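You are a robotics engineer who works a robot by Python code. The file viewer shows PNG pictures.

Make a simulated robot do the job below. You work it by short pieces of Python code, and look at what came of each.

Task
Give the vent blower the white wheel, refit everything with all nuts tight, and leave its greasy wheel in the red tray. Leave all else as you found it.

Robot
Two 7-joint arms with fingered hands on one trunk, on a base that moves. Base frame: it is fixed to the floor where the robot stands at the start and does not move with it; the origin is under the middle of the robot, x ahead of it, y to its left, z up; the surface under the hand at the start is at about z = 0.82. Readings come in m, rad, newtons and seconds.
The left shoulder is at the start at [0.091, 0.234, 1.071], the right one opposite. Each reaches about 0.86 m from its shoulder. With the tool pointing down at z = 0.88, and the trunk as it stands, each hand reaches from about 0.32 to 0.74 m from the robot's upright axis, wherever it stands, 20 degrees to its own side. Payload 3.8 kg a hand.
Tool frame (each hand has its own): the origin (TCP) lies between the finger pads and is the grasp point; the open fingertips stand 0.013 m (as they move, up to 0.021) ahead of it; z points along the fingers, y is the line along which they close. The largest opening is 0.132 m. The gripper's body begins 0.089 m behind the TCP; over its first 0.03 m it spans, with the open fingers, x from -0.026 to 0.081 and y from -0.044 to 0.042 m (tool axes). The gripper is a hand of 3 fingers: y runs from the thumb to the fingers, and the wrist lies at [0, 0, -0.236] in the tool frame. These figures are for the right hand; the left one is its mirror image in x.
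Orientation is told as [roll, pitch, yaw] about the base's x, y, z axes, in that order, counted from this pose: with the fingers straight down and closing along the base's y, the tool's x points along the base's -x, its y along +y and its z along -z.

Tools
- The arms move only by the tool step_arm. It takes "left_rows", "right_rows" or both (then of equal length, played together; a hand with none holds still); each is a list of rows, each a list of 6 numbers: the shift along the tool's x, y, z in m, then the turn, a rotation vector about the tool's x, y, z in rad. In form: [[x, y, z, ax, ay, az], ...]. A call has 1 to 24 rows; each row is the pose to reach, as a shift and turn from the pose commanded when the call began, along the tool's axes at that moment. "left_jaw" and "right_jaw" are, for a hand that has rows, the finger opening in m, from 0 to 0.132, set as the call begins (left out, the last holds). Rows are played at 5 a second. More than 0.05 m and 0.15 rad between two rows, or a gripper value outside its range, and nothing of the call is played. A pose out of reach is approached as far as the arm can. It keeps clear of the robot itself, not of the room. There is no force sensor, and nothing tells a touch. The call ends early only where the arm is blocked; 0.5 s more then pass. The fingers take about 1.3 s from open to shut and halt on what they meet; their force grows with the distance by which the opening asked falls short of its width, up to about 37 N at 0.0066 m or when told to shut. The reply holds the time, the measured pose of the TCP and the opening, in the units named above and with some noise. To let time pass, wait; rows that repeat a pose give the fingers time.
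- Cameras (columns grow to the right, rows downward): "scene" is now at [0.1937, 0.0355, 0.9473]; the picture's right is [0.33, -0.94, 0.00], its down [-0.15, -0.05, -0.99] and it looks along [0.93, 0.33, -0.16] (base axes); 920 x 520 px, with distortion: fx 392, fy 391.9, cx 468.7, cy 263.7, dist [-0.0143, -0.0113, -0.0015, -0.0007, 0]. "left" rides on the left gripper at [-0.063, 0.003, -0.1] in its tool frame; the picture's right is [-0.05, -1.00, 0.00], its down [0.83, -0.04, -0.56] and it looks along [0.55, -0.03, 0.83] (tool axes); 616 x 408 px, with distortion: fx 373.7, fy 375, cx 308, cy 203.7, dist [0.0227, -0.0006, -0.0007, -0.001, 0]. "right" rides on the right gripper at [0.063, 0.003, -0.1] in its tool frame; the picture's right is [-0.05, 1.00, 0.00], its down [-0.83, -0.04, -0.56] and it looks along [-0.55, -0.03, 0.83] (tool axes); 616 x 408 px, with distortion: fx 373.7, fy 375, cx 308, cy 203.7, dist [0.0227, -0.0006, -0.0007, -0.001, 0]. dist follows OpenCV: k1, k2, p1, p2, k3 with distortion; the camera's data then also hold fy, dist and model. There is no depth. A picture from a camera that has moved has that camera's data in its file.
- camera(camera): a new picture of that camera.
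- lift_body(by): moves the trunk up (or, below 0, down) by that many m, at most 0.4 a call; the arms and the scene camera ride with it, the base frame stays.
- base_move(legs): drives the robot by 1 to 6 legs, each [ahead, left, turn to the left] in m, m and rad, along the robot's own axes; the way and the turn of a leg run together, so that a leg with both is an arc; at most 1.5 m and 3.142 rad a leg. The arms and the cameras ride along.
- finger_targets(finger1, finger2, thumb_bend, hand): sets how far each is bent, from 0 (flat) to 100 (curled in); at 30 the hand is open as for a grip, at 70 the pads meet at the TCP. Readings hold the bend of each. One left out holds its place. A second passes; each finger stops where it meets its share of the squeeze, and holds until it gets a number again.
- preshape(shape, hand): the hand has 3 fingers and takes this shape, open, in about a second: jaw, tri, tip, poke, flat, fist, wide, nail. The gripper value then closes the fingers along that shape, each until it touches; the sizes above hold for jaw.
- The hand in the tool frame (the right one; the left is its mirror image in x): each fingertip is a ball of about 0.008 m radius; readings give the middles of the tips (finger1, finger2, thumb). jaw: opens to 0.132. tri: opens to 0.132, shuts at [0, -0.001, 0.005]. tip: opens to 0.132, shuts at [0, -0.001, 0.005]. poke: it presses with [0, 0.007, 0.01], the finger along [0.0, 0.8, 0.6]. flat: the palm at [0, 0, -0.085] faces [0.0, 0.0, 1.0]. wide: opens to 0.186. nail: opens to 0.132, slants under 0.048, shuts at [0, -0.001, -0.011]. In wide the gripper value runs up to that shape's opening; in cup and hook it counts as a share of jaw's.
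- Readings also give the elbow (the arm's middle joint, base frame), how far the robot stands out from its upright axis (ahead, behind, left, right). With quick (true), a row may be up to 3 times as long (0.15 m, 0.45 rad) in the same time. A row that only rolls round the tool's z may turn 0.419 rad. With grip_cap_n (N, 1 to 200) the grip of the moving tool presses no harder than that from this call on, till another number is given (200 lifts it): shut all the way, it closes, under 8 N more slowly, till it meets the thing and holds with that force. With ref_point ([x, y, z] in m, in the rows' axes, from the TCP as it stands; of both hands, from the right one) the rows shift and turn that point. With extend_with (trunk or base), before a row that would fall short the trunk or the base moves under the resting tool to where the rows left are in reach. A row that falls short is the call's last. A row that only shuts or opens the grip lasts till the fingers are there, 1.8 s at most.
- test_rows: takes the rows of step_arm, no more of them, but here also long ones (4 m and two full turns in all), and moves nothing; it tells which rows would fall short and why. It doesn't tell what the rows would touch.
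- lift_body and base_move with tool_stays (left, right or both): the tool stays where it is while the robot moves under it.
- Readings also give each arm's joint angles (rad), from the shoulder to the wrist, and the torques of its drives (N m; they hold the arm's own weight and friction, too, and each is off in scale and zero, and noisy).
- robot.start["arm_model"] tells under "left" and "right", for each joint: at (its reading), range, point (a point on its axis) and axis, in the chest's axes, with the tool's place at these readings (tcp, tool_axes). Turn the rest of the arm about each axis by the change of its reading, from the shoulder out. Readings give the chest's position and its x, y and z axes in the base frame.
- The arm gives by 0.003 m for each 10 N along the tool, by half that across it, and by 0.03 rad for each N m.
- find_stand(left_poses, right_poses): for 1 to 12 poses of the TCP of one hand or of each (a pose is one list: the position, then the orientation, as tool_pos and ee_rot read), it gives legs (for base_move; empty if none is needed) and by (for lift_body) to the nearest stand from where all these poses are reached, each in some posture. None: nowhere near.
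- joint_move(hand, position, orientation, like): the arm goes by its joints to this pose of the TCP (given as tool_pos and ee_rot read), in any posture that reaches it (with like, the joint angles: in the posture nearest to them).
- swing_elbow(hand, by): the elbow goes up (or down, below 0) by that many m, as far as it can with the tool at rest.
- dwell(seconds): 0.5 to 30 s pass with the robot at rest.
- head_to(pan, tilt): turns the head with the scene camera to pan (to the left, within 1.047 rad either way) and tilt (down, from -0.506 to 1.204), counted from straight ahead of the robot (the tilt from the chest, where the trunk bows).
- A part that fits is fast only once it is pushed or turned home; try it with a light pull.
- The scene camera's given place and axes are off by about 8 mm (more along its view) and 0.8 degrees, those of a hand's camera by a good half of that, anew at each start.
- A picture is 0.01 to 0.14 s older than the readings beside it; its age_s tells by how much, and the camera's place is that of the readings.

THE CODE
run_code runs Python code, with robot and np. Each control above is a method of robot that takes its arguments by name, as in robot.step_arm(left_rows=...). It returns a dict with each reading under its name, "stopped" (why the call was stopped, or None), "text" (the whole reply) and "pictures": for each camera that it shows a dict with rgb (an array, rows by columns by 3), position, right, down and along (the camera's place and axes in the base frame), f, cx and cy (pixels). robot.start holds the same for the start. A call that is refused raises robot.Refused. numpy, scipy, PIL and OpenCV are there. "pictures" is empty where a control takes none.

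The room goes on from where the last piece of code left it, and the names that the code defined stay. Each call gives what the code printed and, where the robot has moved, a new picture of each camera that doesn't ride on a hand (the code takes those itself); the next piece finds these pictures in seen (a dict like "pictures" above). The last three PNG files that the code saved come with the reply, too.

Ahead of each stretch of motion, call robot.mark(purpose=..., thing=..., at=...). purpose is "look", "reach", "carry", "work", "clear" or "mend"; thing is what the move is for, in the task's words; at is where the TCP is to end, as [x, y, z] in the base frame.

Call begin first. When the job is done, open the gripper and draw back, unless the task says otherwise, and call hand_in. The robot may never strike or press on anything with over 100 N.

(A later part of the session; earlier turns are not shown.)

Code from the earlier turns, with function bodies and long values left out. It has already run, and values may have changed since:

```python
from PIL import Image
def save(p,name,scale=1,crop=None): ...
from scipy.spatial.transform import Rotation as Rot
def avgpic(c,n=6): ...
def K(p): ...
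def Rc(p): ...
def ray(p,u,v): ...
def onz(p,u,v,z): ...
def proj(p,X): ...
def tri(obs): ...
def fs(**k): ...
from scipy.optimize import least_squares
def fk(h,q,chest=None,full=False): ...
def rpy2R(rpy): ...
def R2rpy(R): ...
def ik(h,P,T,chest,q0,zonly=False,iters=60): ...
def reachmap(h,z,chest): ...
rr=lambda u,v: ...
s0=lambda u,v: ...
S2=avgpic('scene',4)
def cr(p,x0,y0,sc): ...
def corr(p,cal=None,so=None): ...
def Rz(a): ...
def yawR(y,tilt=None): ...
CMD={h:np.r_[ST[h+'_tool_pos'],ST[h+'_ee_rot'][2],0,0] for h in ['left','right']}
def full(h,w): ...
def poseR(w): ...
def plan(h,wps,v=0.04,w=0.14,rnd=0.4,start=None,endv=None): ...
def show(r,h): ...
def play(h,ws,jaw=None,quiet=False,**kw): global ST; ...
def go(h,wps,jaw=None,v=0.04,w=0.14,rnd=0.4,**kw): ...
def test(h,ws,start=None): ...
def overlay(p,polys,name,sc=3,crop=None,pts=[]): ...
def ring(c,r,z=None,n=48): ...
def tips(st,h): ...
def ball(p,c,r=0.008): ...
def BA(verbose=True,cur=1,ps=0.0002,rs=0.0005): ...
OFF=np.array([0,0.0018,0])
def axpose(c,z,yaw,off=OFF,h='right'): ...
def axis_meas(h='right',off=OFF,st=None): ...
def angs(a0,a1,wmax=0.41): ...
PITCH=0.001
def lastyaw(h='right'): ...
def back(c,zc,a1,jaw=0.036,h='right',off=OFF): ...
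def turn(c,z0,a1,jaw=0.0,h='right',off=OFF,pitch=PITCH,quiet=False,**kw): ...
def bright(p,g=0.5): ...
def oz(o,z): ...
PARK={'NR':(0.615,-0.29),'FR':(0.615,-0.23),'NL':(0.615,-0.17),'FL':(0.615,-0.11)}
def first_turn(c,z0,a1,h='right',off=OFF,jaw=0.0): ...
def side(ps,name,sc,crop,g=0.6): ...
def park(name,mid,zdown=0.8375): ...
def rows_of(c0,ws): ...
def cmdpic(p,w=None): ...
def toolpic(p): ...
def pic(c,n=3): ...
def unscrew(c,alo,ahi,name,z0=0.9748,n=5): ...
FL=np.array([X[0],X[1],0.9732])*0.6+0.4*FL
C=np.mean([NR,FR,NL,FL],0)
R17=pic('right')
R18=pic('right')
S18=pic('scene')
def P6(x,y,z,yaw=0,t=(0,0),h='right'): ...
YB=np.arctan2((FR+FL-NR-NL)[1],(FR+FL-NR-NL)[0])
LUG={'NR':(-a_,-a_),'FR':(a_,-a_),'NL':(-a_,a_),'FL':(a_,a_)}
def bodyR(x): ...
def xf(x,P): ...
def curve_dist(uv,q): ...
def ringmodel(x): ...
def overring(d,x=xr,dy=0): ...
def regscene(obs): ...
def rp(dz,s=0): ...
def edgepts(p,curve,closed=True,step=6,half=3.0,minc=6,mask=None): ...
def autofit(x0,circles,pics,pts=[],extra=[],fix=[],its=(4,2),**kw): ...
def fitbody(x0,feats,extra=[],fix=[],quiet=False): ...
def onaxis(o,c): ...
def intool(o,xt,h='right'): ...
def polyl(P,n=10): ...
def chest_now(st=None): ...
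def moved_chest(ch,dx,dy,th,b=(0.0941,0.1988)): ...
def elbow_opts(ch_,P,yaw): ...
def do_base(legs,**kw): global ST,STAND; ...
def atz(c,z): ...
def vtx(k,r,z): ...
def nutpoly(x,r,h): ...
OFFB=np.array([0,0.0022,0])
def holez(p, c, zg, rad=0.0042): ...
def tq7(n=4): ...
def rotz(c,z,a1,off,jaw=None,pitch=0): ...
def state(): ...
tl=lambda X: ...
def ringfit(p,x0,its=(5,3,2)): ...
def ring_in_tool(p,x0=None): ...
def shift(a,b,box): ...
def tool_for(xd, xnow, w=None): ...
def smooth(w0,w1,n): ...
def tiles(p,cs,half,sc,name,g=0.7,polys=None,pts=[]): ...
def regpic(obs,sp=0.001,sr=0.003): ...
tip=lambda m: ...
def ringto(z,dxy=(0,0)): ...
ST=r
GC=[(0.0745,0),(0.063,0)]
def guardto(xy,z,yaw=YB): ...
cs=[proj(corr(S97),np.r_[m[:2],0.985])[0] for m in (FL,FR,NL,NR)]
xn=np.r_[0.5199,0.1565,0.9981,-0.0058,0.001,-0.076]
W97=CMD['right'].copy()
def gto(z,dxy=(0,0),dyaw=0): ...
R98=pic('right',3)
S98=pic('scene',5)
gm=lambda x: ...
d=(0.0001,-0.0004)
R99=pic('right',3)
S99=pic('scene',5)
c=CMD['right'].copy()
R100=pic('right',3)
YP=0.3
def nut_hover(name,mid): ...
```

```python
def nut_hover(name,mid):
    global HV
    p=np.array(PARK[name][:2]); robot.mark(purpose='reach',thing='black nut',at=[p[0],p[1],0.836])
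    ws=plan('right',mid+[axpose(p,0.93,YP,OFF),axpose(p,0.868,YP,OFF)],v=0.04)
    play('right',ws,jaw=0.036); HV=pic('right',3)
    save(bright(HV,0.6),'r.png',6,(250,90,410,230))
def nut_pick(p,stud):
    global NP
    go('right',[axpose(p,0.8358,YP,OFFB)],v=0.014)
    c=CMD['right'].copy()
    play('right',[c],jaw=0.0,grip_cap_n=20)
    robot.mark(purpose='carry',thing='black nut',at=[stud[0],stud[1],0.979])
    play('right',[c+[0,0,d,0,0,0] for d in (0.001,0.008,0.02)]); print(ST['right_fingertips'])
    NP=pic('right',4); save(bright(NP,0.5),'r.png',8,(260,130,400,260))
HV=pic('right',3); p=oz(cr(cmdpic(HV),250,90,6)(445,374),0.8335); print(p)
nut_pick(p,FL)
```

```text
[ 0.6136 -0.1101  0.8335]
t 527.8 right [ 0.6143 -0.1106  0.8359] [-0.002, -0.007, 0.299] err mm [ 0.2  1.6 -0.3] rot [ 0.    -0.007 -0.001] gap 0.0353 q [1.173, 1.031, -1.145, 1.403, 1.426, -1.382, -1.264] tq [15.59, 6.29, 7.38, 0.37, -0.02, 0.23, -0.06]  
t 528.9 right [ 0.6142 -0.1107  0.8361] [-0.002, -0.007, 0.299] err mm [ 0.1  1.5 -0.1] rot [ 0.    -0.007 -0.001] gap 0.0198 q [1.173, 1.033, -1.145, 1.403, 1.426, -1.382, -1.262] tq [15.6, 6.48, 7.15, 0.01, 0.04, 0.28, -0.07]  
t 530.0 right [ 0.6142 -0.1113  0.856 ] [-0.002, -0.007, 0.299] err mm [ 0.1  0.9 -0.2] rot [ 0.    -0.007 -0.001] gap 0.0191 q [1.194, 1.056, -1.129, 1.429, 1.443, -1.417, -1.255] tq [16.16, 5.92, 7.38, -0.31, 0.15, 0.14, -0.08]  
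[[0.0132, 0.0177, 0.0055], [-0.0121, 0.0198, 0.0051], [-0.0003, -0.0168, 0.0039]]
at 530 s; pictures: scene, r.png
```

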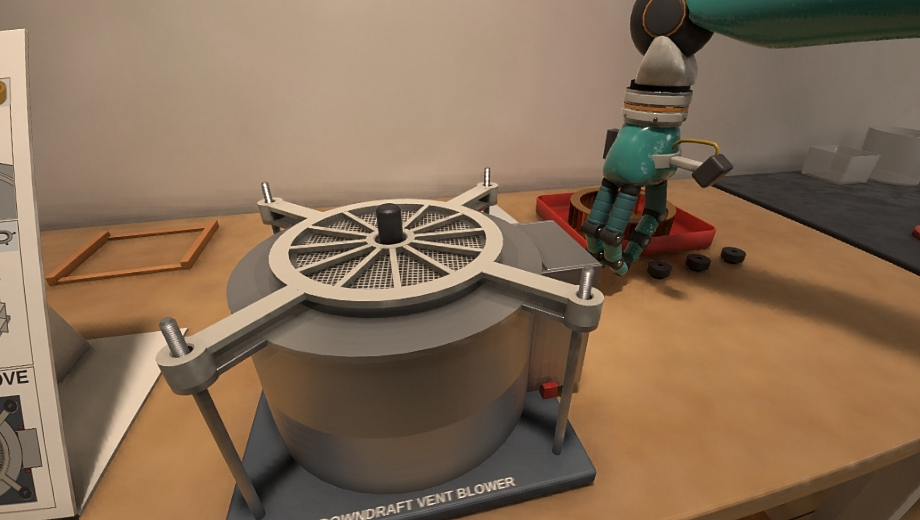

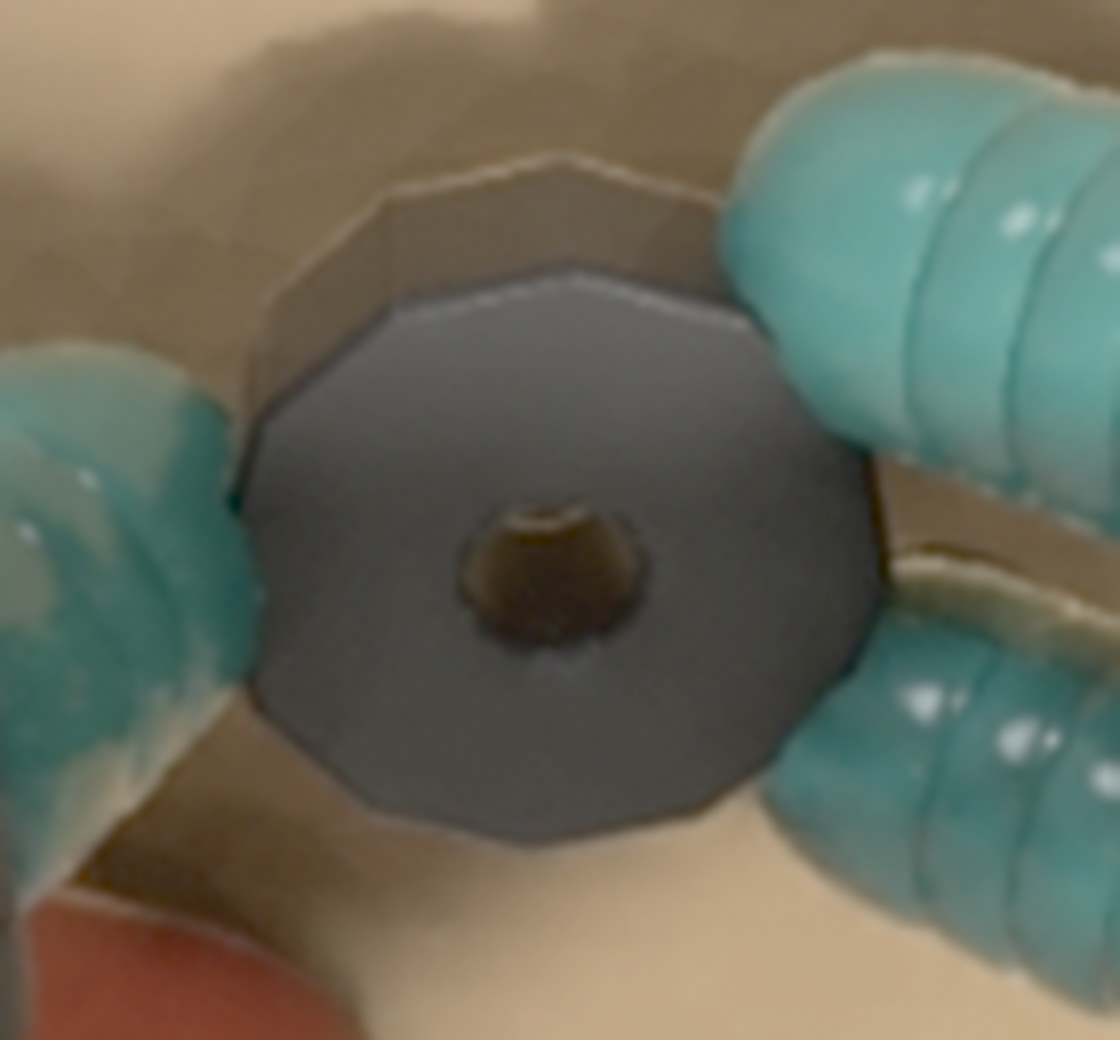

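```python
def nutfit(top,bot,hole,p=None):
    o=cr(toolpic(NP if p is None else p),260,130,8); r=0.0138
    F=[(o(*uv),vtx(k,r,0)) for k,uv in top.items()]+[(o(*uv),vtx(k,r,0.009)) for k,uv in bot.items()]+[(o(*hole),('p',0,0,0))]
    x=fitbody([0,0.002,0.002,0,0,0],F); b=xf(x,[0,0,0.015])[0]; print('bottom centre in tool',b); return x,b
def nut_carry(stud,yaw,b,mid):
    global SV
    off=np.r_[b[:2],0]; c=CMD['right'].copy(); zt=0.9732+0.058
    ws=plan('right',[[c[0],c[1],0.97,c[3]+0.55]]+mid+[axpose(stud,zt,yaw,off)],v=0.036)
    r=test('right',ws[1::2]+[axpose(stud,zt,yaw,off),axpose(stud,0.975,yaw,off)]); assert 'every row' in r['text']
    play('right',ws); print(ST["right joints allow a turn about the tool's z of"])
    SV=pic('right',4)
    overlay(cmdpic(bright(SV,0.7)),[ring(stud,0.002,0.9732),ring(stud,0.0095,0.957)],'r.png',8,(260,80,400,260))
xN,bN=nutfit({0:(572,266),3:(892,580),5:(697,815),6:(535,848),7:(372,805),8:(252,705),10:(260,425),11:(392,308)},{0:(565,160),11:(385,203),10:(265,312)},(555,575))
nut_carry(FL,2.28,bN,[P6(0.617,0.0,1.04,1.3)])
```

```text
pose [-0.0009  0.0028  0.0024  0.017   0.007   0.0862] {} med 0.21 max 0.7
bottom centre in tool [-0.0008  0.0025  0.0173]
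every row is in reach
right fingertips at the last pose, as now bent (base frame): [[0.614, 0.223, 0.97], [0.598, 0.24, 0.97], [0.633, 0.255, 0.972]]
t 533.8 right [0.6212 0.2437 1.0327] [-0.009, 0.005, 2.28] err mm [1.3 0.9 1.1] rot [ 0.002 -0.01   0.   ] gap 0.0191 q [1.768, 0.318, -1.133, 0.986, 1.539, -1.719, -2.819] tq [18.5, 3.77, 6.54, -0.11, -0.01, 0.27, -0.12]  
[5.76, -0.175]
at 534 s; pictures: scene, r.png
```

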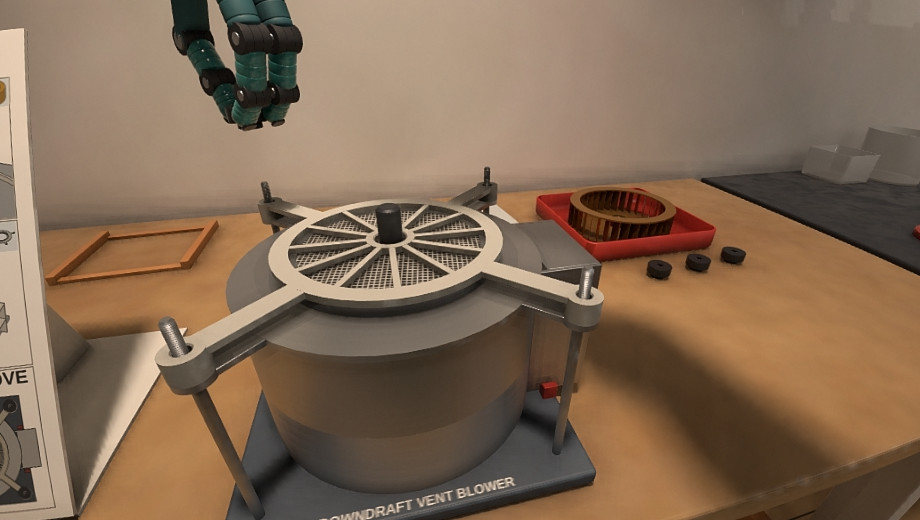

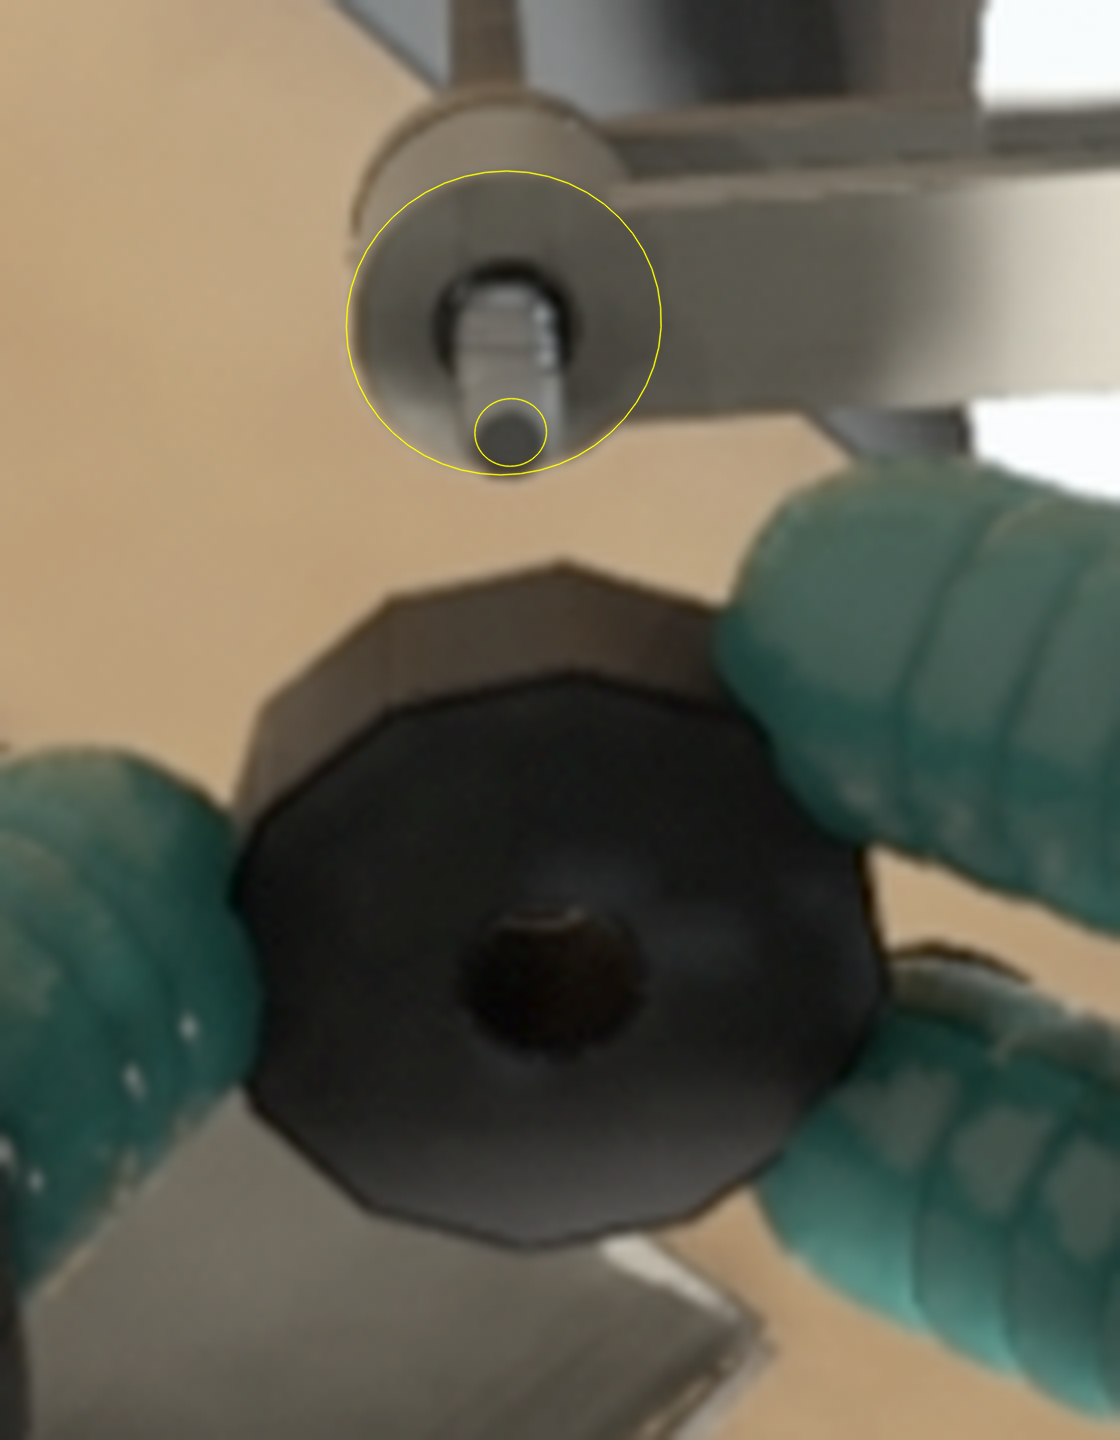

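```python
def meas_w(st=None,w=None):
    st=st or ST; w=(CMD['right'] if w is None else w).copy(); T=rpy2R(st['right_ee_rot'])
    w[3:6]=least_squares(lambda v: Rot.from_matrix(poseR(np.r_[0,0,0,v])@T.T).as_rotvec(),w[3:6]).x; return w
def nut_set(stud,uv,x,b):
    global CC,OFFX,Z0
    w=meas_w(); t=oz(cr(cmdpic(SV,w),260,80,8)(*uv),0.9732); yaw=CMD['right'][3]
    lean=(poseR(w)@b-yawR(yaw)@b)[:2]; aim=t[:2]-lean; off=np.r_[b[:2],0]; print('tip',t,'aim',aim,'nominal',stud[:2])
    zc=0.9732+b[2]; zrest=0.9766+x[2]
    robot.mark(purpose='work',thing='black nut',at=[stud[0],stud[1],0.9745])
    ws=plan('right',[axpose(aim,zc+0.0035,yaw,off)],v=0.014)+[axpose(aim,z,yaw,off) for z in np.linspace(zc,zrest,5)]
    play('right',ws); CC=aim; OFFX=off; Z0=zrest
    a=pic('right',3); s=pic('scene',3)
    side([SV,a],'r.png',5,(260,130,400,260),0.5)
    uv=proj(corr(s),np.r_[stud[:2],0.97])[0].round().astype(int)
    overlay(bright(s,0.6),[ring(stud,0.0138,0.9766),ring(stud,0.0095,0.957)],'s.png',8,(uv[0]-60,uv[1]-50,uv[0]+60,uv[1]+50))
    return a
A1=nut_set(FL,(511,442),xN,bN)
```

```text
tip [0.6178 0.2423 0.9732] aim [0.6176 0.2423] nominal [0.6176 0.2418]
t 535.8 right [0.6206 0.2442 0.9794] [-0.009, 0.007, 2.28] err mm [0.6 0.9 0. ] rot [ 0.001 -0.011  0.   ] gap 0.019 q [1.681, 0.305, -1.161, 1.023, 1.484, -1.649, -2.803] tq [18.42, 3.84, 6.04, 0.16, 0.09, 0.12, -0.12]
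at 536 s; pictures: scene, r.png, s.png
```

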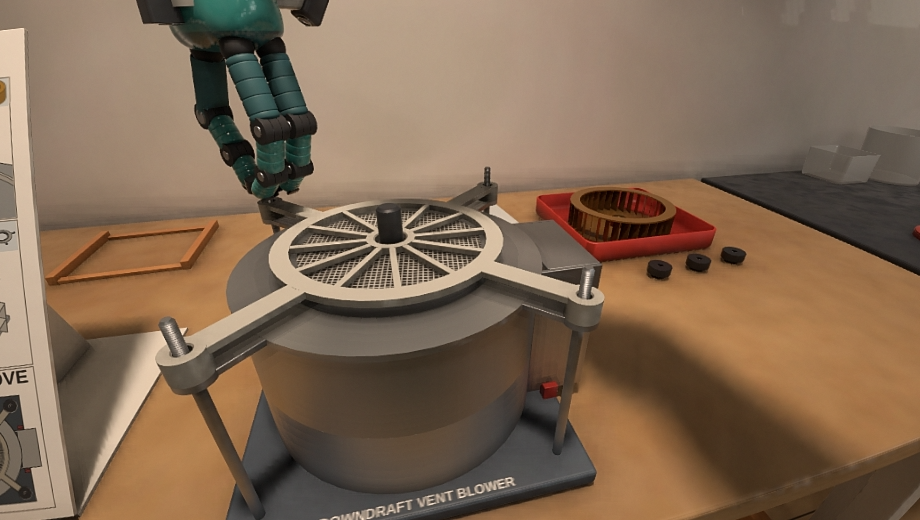

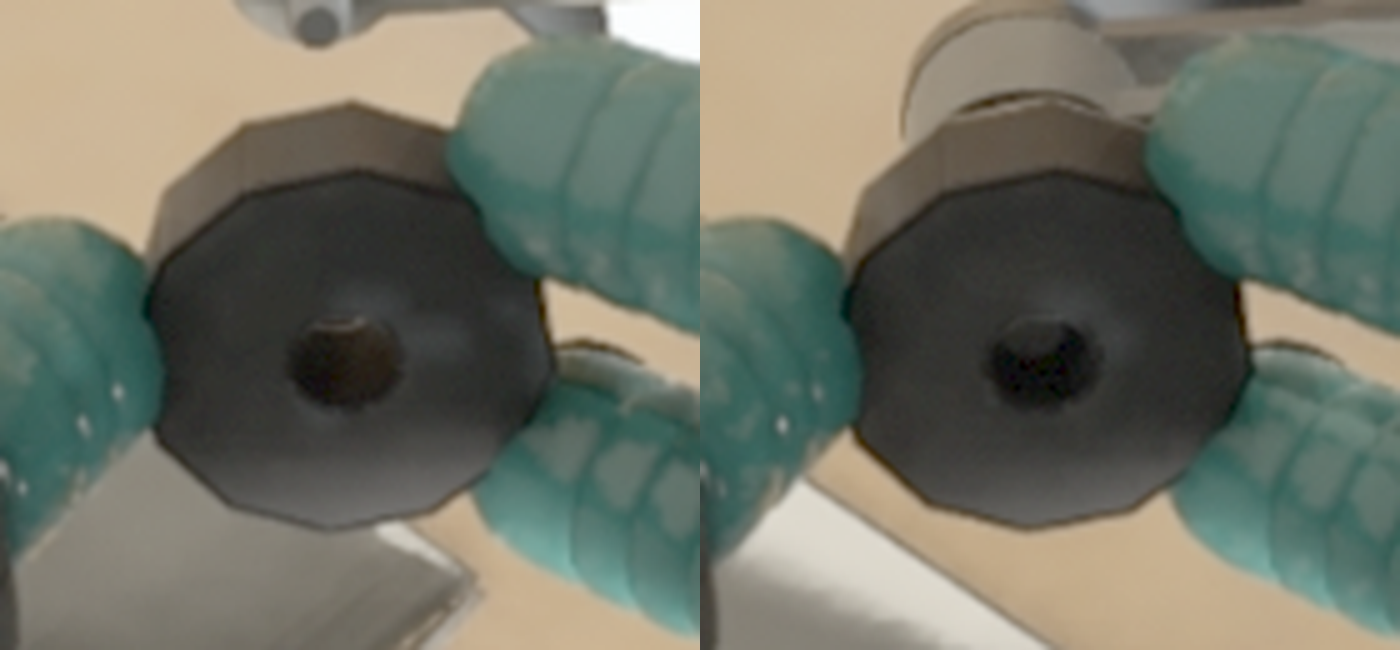

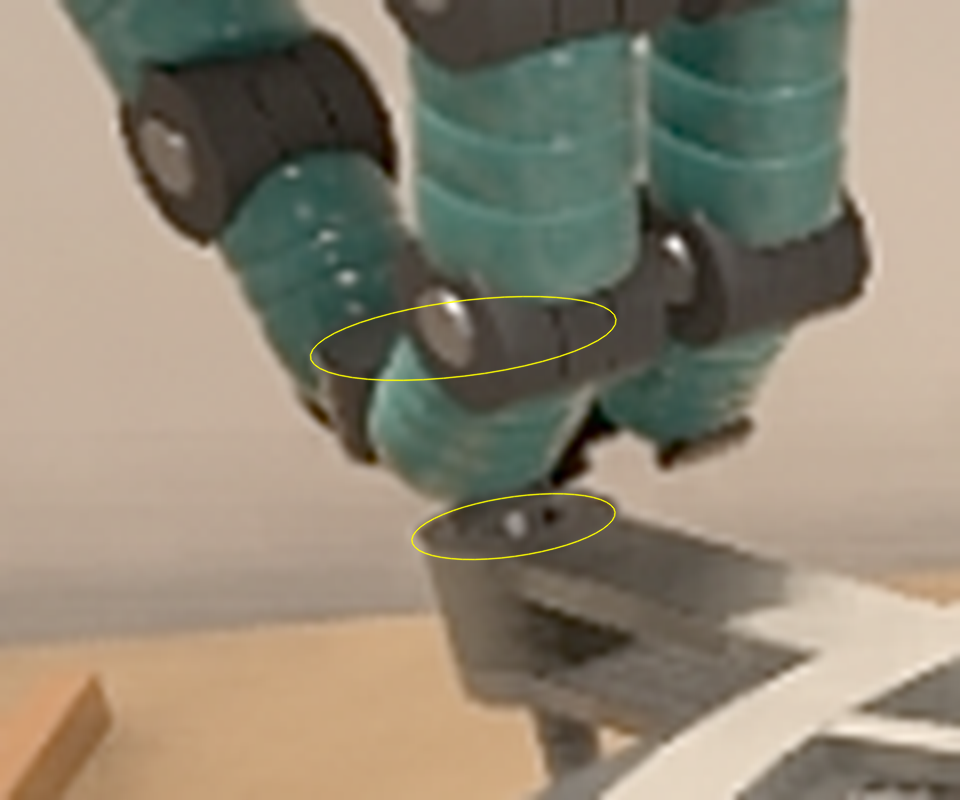

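```python
def run_down(ahi,alo,n=3,first=True):
    global Z0,PL
    if first:
        PL=[]; Z0-=0.0008; turn(CC,Z0,alo,jaw=None,off=OFFX,pitch=PITCH); Z0-=PITCH*(ahi-alo)/6.283; Z0+=0.0004; PL.append(pic('right',2)); n-=1
    for i in range(n):
        Z0=max(Z0,0.9752); back(CC,Z0,ahi,jaw=0.036,off=OFFB); turn(CC,Z0,alo,jaw=0.012,off=OFFB,pitch=PITCH); Z0-=PITCH*(ahi-alo)/6.283; PL.append(pic('right',2))
    side(PL[-4:],'r.png',3.3,(265,135,395,255),0.5)
run_down(2.28,-3.42,3)
s=pic('scene',3); uv=proj(corr(s),np.r_[FL[:2],0.97])[0].round().astype(int)
overlay(bright(s,0.6),[ring(FL,0.0138,0.972),ring(FL,0.0095,0.957)],'s.png',8,(uv[0]-60,uv[1]-50,uv[0]+60,uv[1]+50)); print(Z0)
```

```text
t 539.5 right [0.619  0.2451 0.9778] [0.0, 0.003, 2.86] err mm [0.  0.6 0.2] rot [-0.001 -0.003 -0.003] gap 0.0195 q [1.613, 0.258, -1.009, 1.009, 1.335, -1.738, 2.882] tq [19.78, 2.93, 6.58, 1.28, 0.15, 0.37, -0.05]  
t 548.0 right [0.6195 0.2442 0.9772] [-0.003, 0.007, 2.855] err mm [ 1.4 -0.2  0.1] rot [ 0.001 -0.008 -0.008] gap 0.0221 q [1.604, 0.258, -0.991, 1.021, 1.314, -1.747, 2.89] tq [18.07, 1.96, 6.18, 1.33, 0.69, -0.12, -0.05]  
t 556.6 right [0.6188 0.2442 0.9767] [0.002, 0.005, 2.864] err mm [ 0.7 -0.2  0.5] rot [-0.003 -0.004  0.001] gap 0.0205 q [1.611, 0.26, -1.011, 1.019, 1.333, -1.738, 2.883] tq [18.18, 2.48, 6.58, 1.28, 0.31, 0.26, -0.06]  
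0.9758287237762981
at 557 s; pictures: scene, r.png, s.png
```

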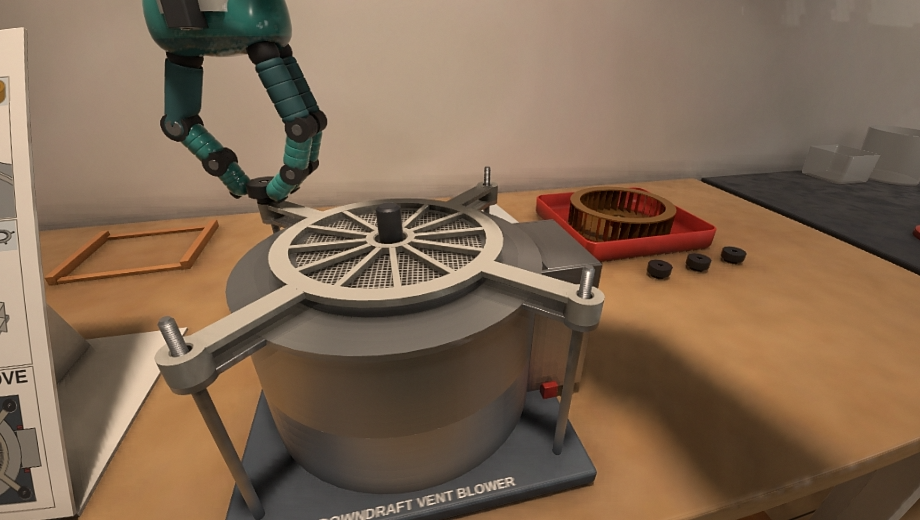

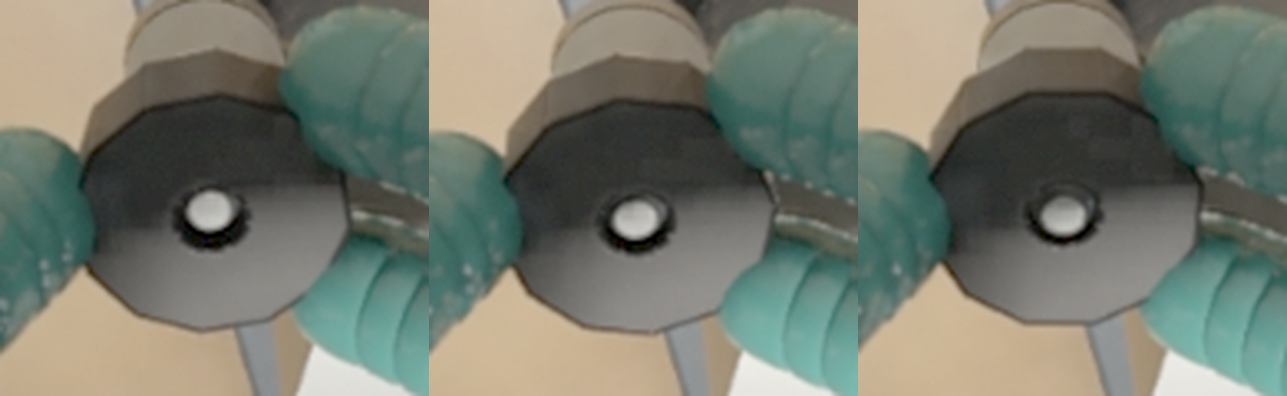

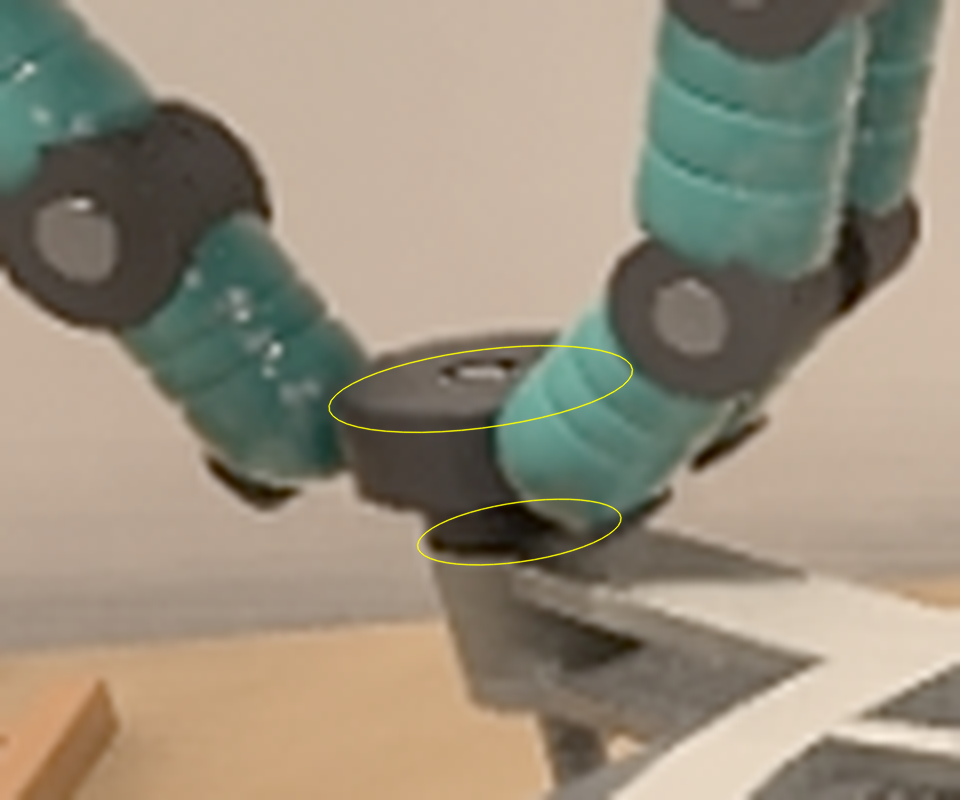

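```python
from scipy.optimize import minimize
from scipy.ndimage import map_coordinates, gaussian_filter
def nutphase(p,r=0.0138,z=0.0025):
    q=corr(toolpic(p)); g=np.log(p['rgb'].astype(float)+20); G=sum(np.hypot(gaussian_filter(g[...,k],0.8,order=(0,1)),gaussian_filter(g[...,k],0.8,order=(1,0))) for k in range(3))
    th=np.radians(np.r_[np.arange(-55,25,1.5),np.arange(150,240,1.5)])
    def sc(v):
        rr=r*np.cos(np.pi/12)/np.cos((th-v[3])%(np.pi/6)-np.pi/12)
        uv=proj(q,np.c_[v[0]*1e-3+rr*np.cos(th),v[1]*1e-3+rr*np.sin(th),np.full(len(th),v[2]*1e-3)])
        return -np.sqrt(map_coordinates(G,uv[:,::-1].T,order=1)).mean()
    st=sorted(([cx,cy,z*1e3,ph] for cx in np.arange(-5,3.1,0.5) for cy in np.arange(0.5,4.1,0.7) for ph in np.arange(0,0.52,0.13)),key=sc)[:4]
    best=min((minimize(sc,v,method='Nelder-Mead',options=dict(initial_simplex=np.array(v)+np.vstack([np.zeros(4),np.diag([.4,.4,1,.08])]),xatol=1e-3,fatol=1e-6)) for v in st),key=lambda s:s.fun)
    v=best.x; yaw=p['st']['right_ee_rot'][2]
    return (yaw-v[3])%(np.pi/6),v
def tighten(ahi,alo,first=1.6,step=0.6):
    global Z0,TL
    Z0=max(Z0,0.975); back(CC,Z0,ahi,jaw=0.036,off=OFFB)
    c=CMD['right'].copy(); A=angs(ahi,ahi-first)
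    play('right',[c]+[axpose(CC,Z0,a,OFFB) for a in A],jaw=0.0,quiet=True,grip_cap_n=200); TL=[]
    while True:
        TL.append(pic('right',2)); ph,v=nutphase(TL[-1]); state(); print('    nut angle mod 30deg %.3f'%ph,v.round(2))
        if ST['right_joint torques'][6]>0.06 or CMD['right'][3]-step<alo: break
        rotz(CC,Z0,CMD['right'][3]-step,OFFB)
    side(TL[-4:],'r.png',3.3,(265,135,395,255),0.5)
for p in PL: print(nutphase(p))
run_down(2.28,-3.42,1,first=False); print(nutphase(PL[-1])); side(PL[-2:],'w.png',5,(265,135,395,255),0.5)
if ST['right_joint torques'][6]<0.06: tighten(2.28,-3.42)
```

```text
(np.float64(0.14282830076558095), array([0.2087, 2.7469, 0.6156, 0.0992]))
(np.float64(0.3345626784914386), array([-0.146 ,  2.3967,  0.5783,  0.426 ]))
(np.float64(0.4488118300408539), array([0.4967, 2.2264, 1.158 , 0.3208]))
t 565.2 right [0.6192 0.2447 0.9745] [0.0, 0.006, 2.864] err mm [ 1.1  0.3 -0.8] rot [-0.002 -0.006  0.001] gap 0.0196 q [1.611, 0.262, -1.018, 1.016, 1.339, -1.73, 2.882] tq [19.09, 2.62, 6.51, 0.89, 0.26, 0.19, -0.14]  
(np.float64(0.5212308938474512), array([0.6467, 2.5516, 0.4758, 0.2484]))
yaw cmd 0.68 lag 0.001 tq7 -0.06 gap 0.0208 z 0.9737 [19.52, 3.39, 7.6, 1.07, 0.38, 0.08, -0.06]
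    nut angle mod 30deg 0.468 [-1.91  2.27  3.37  0.21]
yaw cmd 0.08 lag 0.001 tq7 -0.07 gap 0.0208 z 0.9739 [19.08, 3.38, 7.5, 1.22, 0.59, 0.19, -0.07]
    nut angle mod 30deg 0.411 [-0.08  2.1   0.92  0.19]
yaw cmd -0.52 lag 0.003 tq7 -0.13 gap 0.0208 z 0.9746 [19.37, 3.74, 7.3, 0.84, 0.52, 0.17, -0.13]
    nut angle mod 30deg 0.330 [-1.75  2.28  3.02  0.2 ]
yaw cmd -1.12 lag -0.002 tq7 -0.12 gap 0.0208 z 0.9745 [19.33, 3.62, 7.22, 0.84, 0.64, -0.13, -0.12]
    nut angle mod 30deg 0.250 [-0.16  2.31  0.98  0.2 ]
yaw cmd -1.72 lag 0.001 tq7 0.03 gap 0.0209 z 0.9744 [20.47, 3.91, 7.36, 1.45, 0.54, -0.18, 0.03]
    nut angle mod 30deg 0.180 [-0.14  2.41  1.08  0.19]
yaw cmd -2.32 lag -0.003 tq7 -0.03 gap 0.0209 z 0.9744 [20.04, 3.24, 8.19, 1.24, 0.54, -0.31, -0.03]
    nut angle mod 30deg 0.113 [0.14 2.28 1.07 0.18]
yaw cmd -2.92 lag -0.001 tq7 0.01 gap 0.0209 z 0.9744 [20.42, 2.8, 7.5, 1.67, 0.62, -0.11, 0.01]
    nut angle mod 30deg 0.047 [0.09 2.2  1.12 0.17]
at 578 s; pictures: scene, w.png, r.png
```

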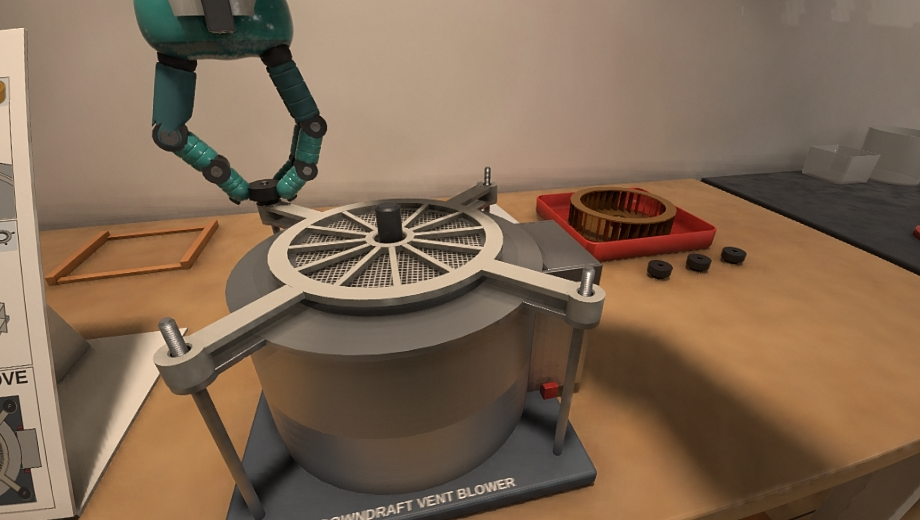

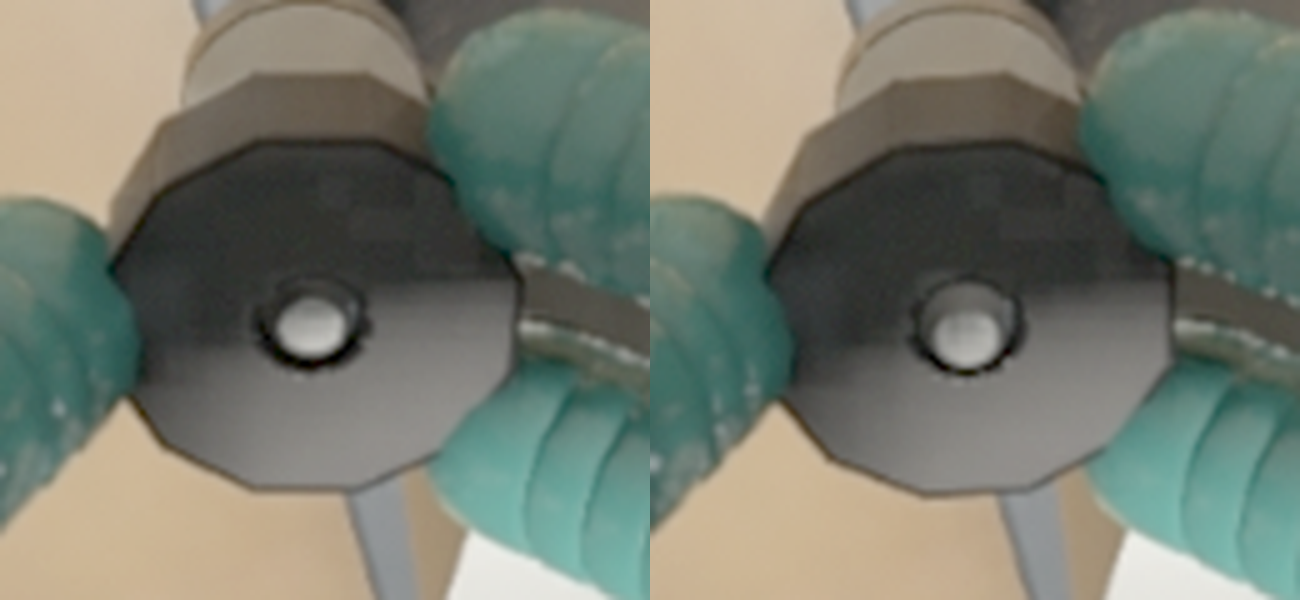

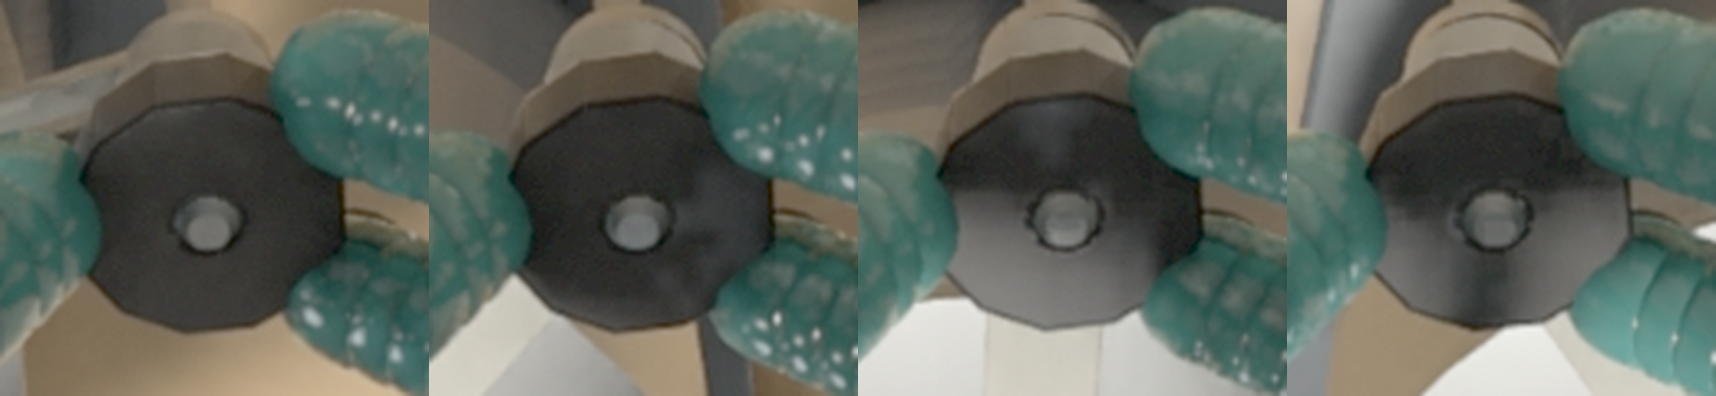

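```python
def tstep(d):
    rotz(CC,Z0,CMD['right'][3]-d,OFFB); TL.append(pic('right',2)); ph,v=nutphase(TL[-1]); state(); print('    nut angle mod 30deg %.3f'%ph,v.round(2)); return v
v=tstep(0.5)
s=pic('scene',3); uv=proj(corr(s),np.r_[FL[:2],0.97])[0].round().astype(int)
box=(uv[0]-45,uv[1]-35,uv[0]+45,uv[1]+45)
uv2=proj(corr(S2),np.r_[FL[:2],0.97])[0].round().astype(int)
overlay(bright(s,0.6),[ring(FL,0.0138,0.972)],'a.png',8,box); overlay(bright(S2,0.6),[ring(FL,0.0138,0.972)],'b.png',8,(uv2[0]-45,uv2[1]-35,uv2[0]+45,uv2[1]+45))
Image.fromarray(np.hstack([np.array(Image.open(n)) for n in ('b.png','a.png')])).save('s.png'); import os; os.remove('a.png'); os.remove('b.png')
side(TL[-2:],'r.png',5,(265,135,395,255),0.5)
```

```text
yaw cmd -3.42 lag -0.002 tq7 0.01 gap 0.0209 z 0.9744 [20.2, 3.6, 8.15, 2.08, 0.67, 0.1, 0.01]
    nut angle mod 30deg 0.068 [0.49 2.33 0.54 0.17]
at 579 s; pictures: scene, s.png, r.png
```

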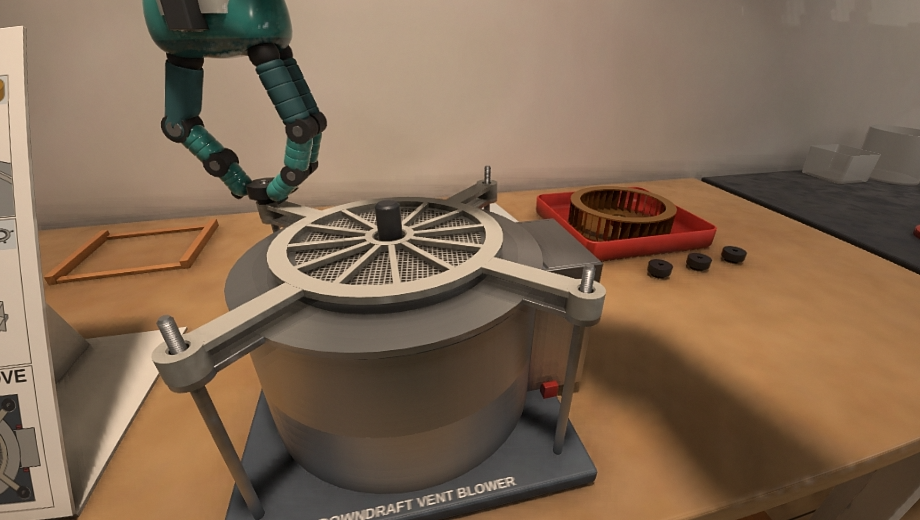

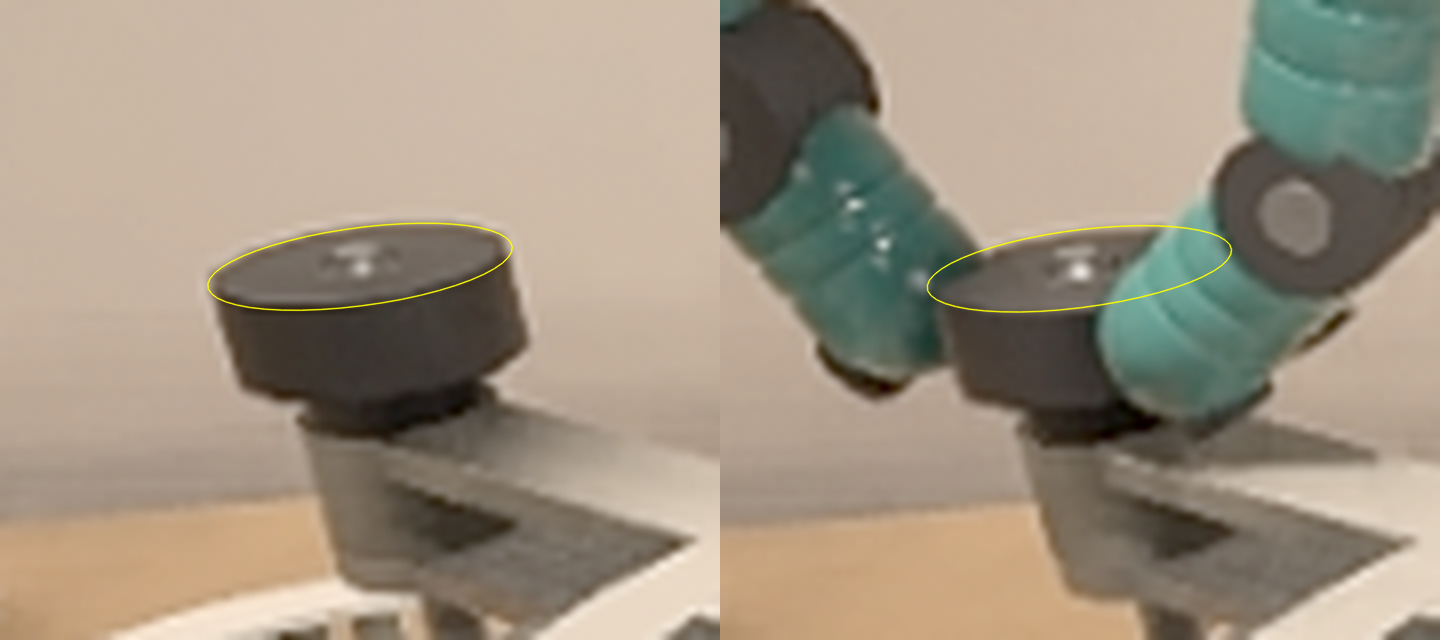

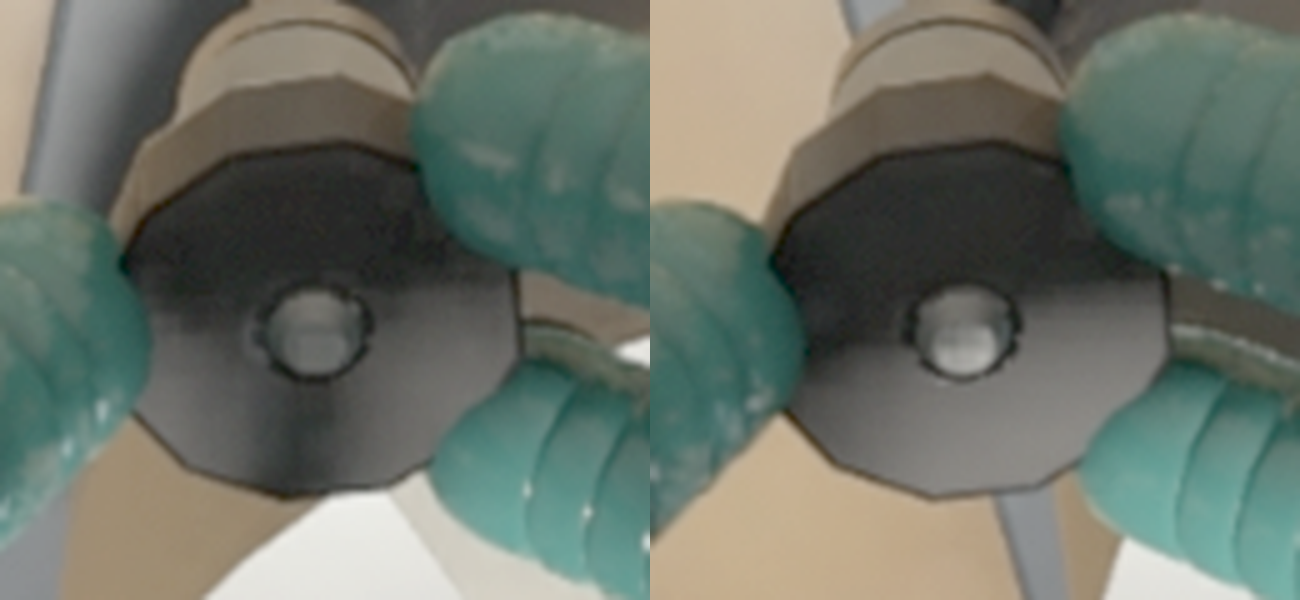

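```python
import inspect
print(CMD['right'], CC, Z0)
from PIL import Image
s=robot.camera(camera='scene')['pictures']['scene']
Image.fromarray(s['rgb']).resize((1840,1040),Image.BICUBIC).save('s.png')
r=robot.camera(camera='right')['pictures']['right']
Image.fromarray(r['rgb']).resize((1232,816),Image.BICUBIC).save('r.png')
```

```text
[ 0.6181  0.2444  0.9754 -3.42    0.      0.    ] [0.6176 0.2423] 0.975
at 579 s; pictures: s.png, r.png
```

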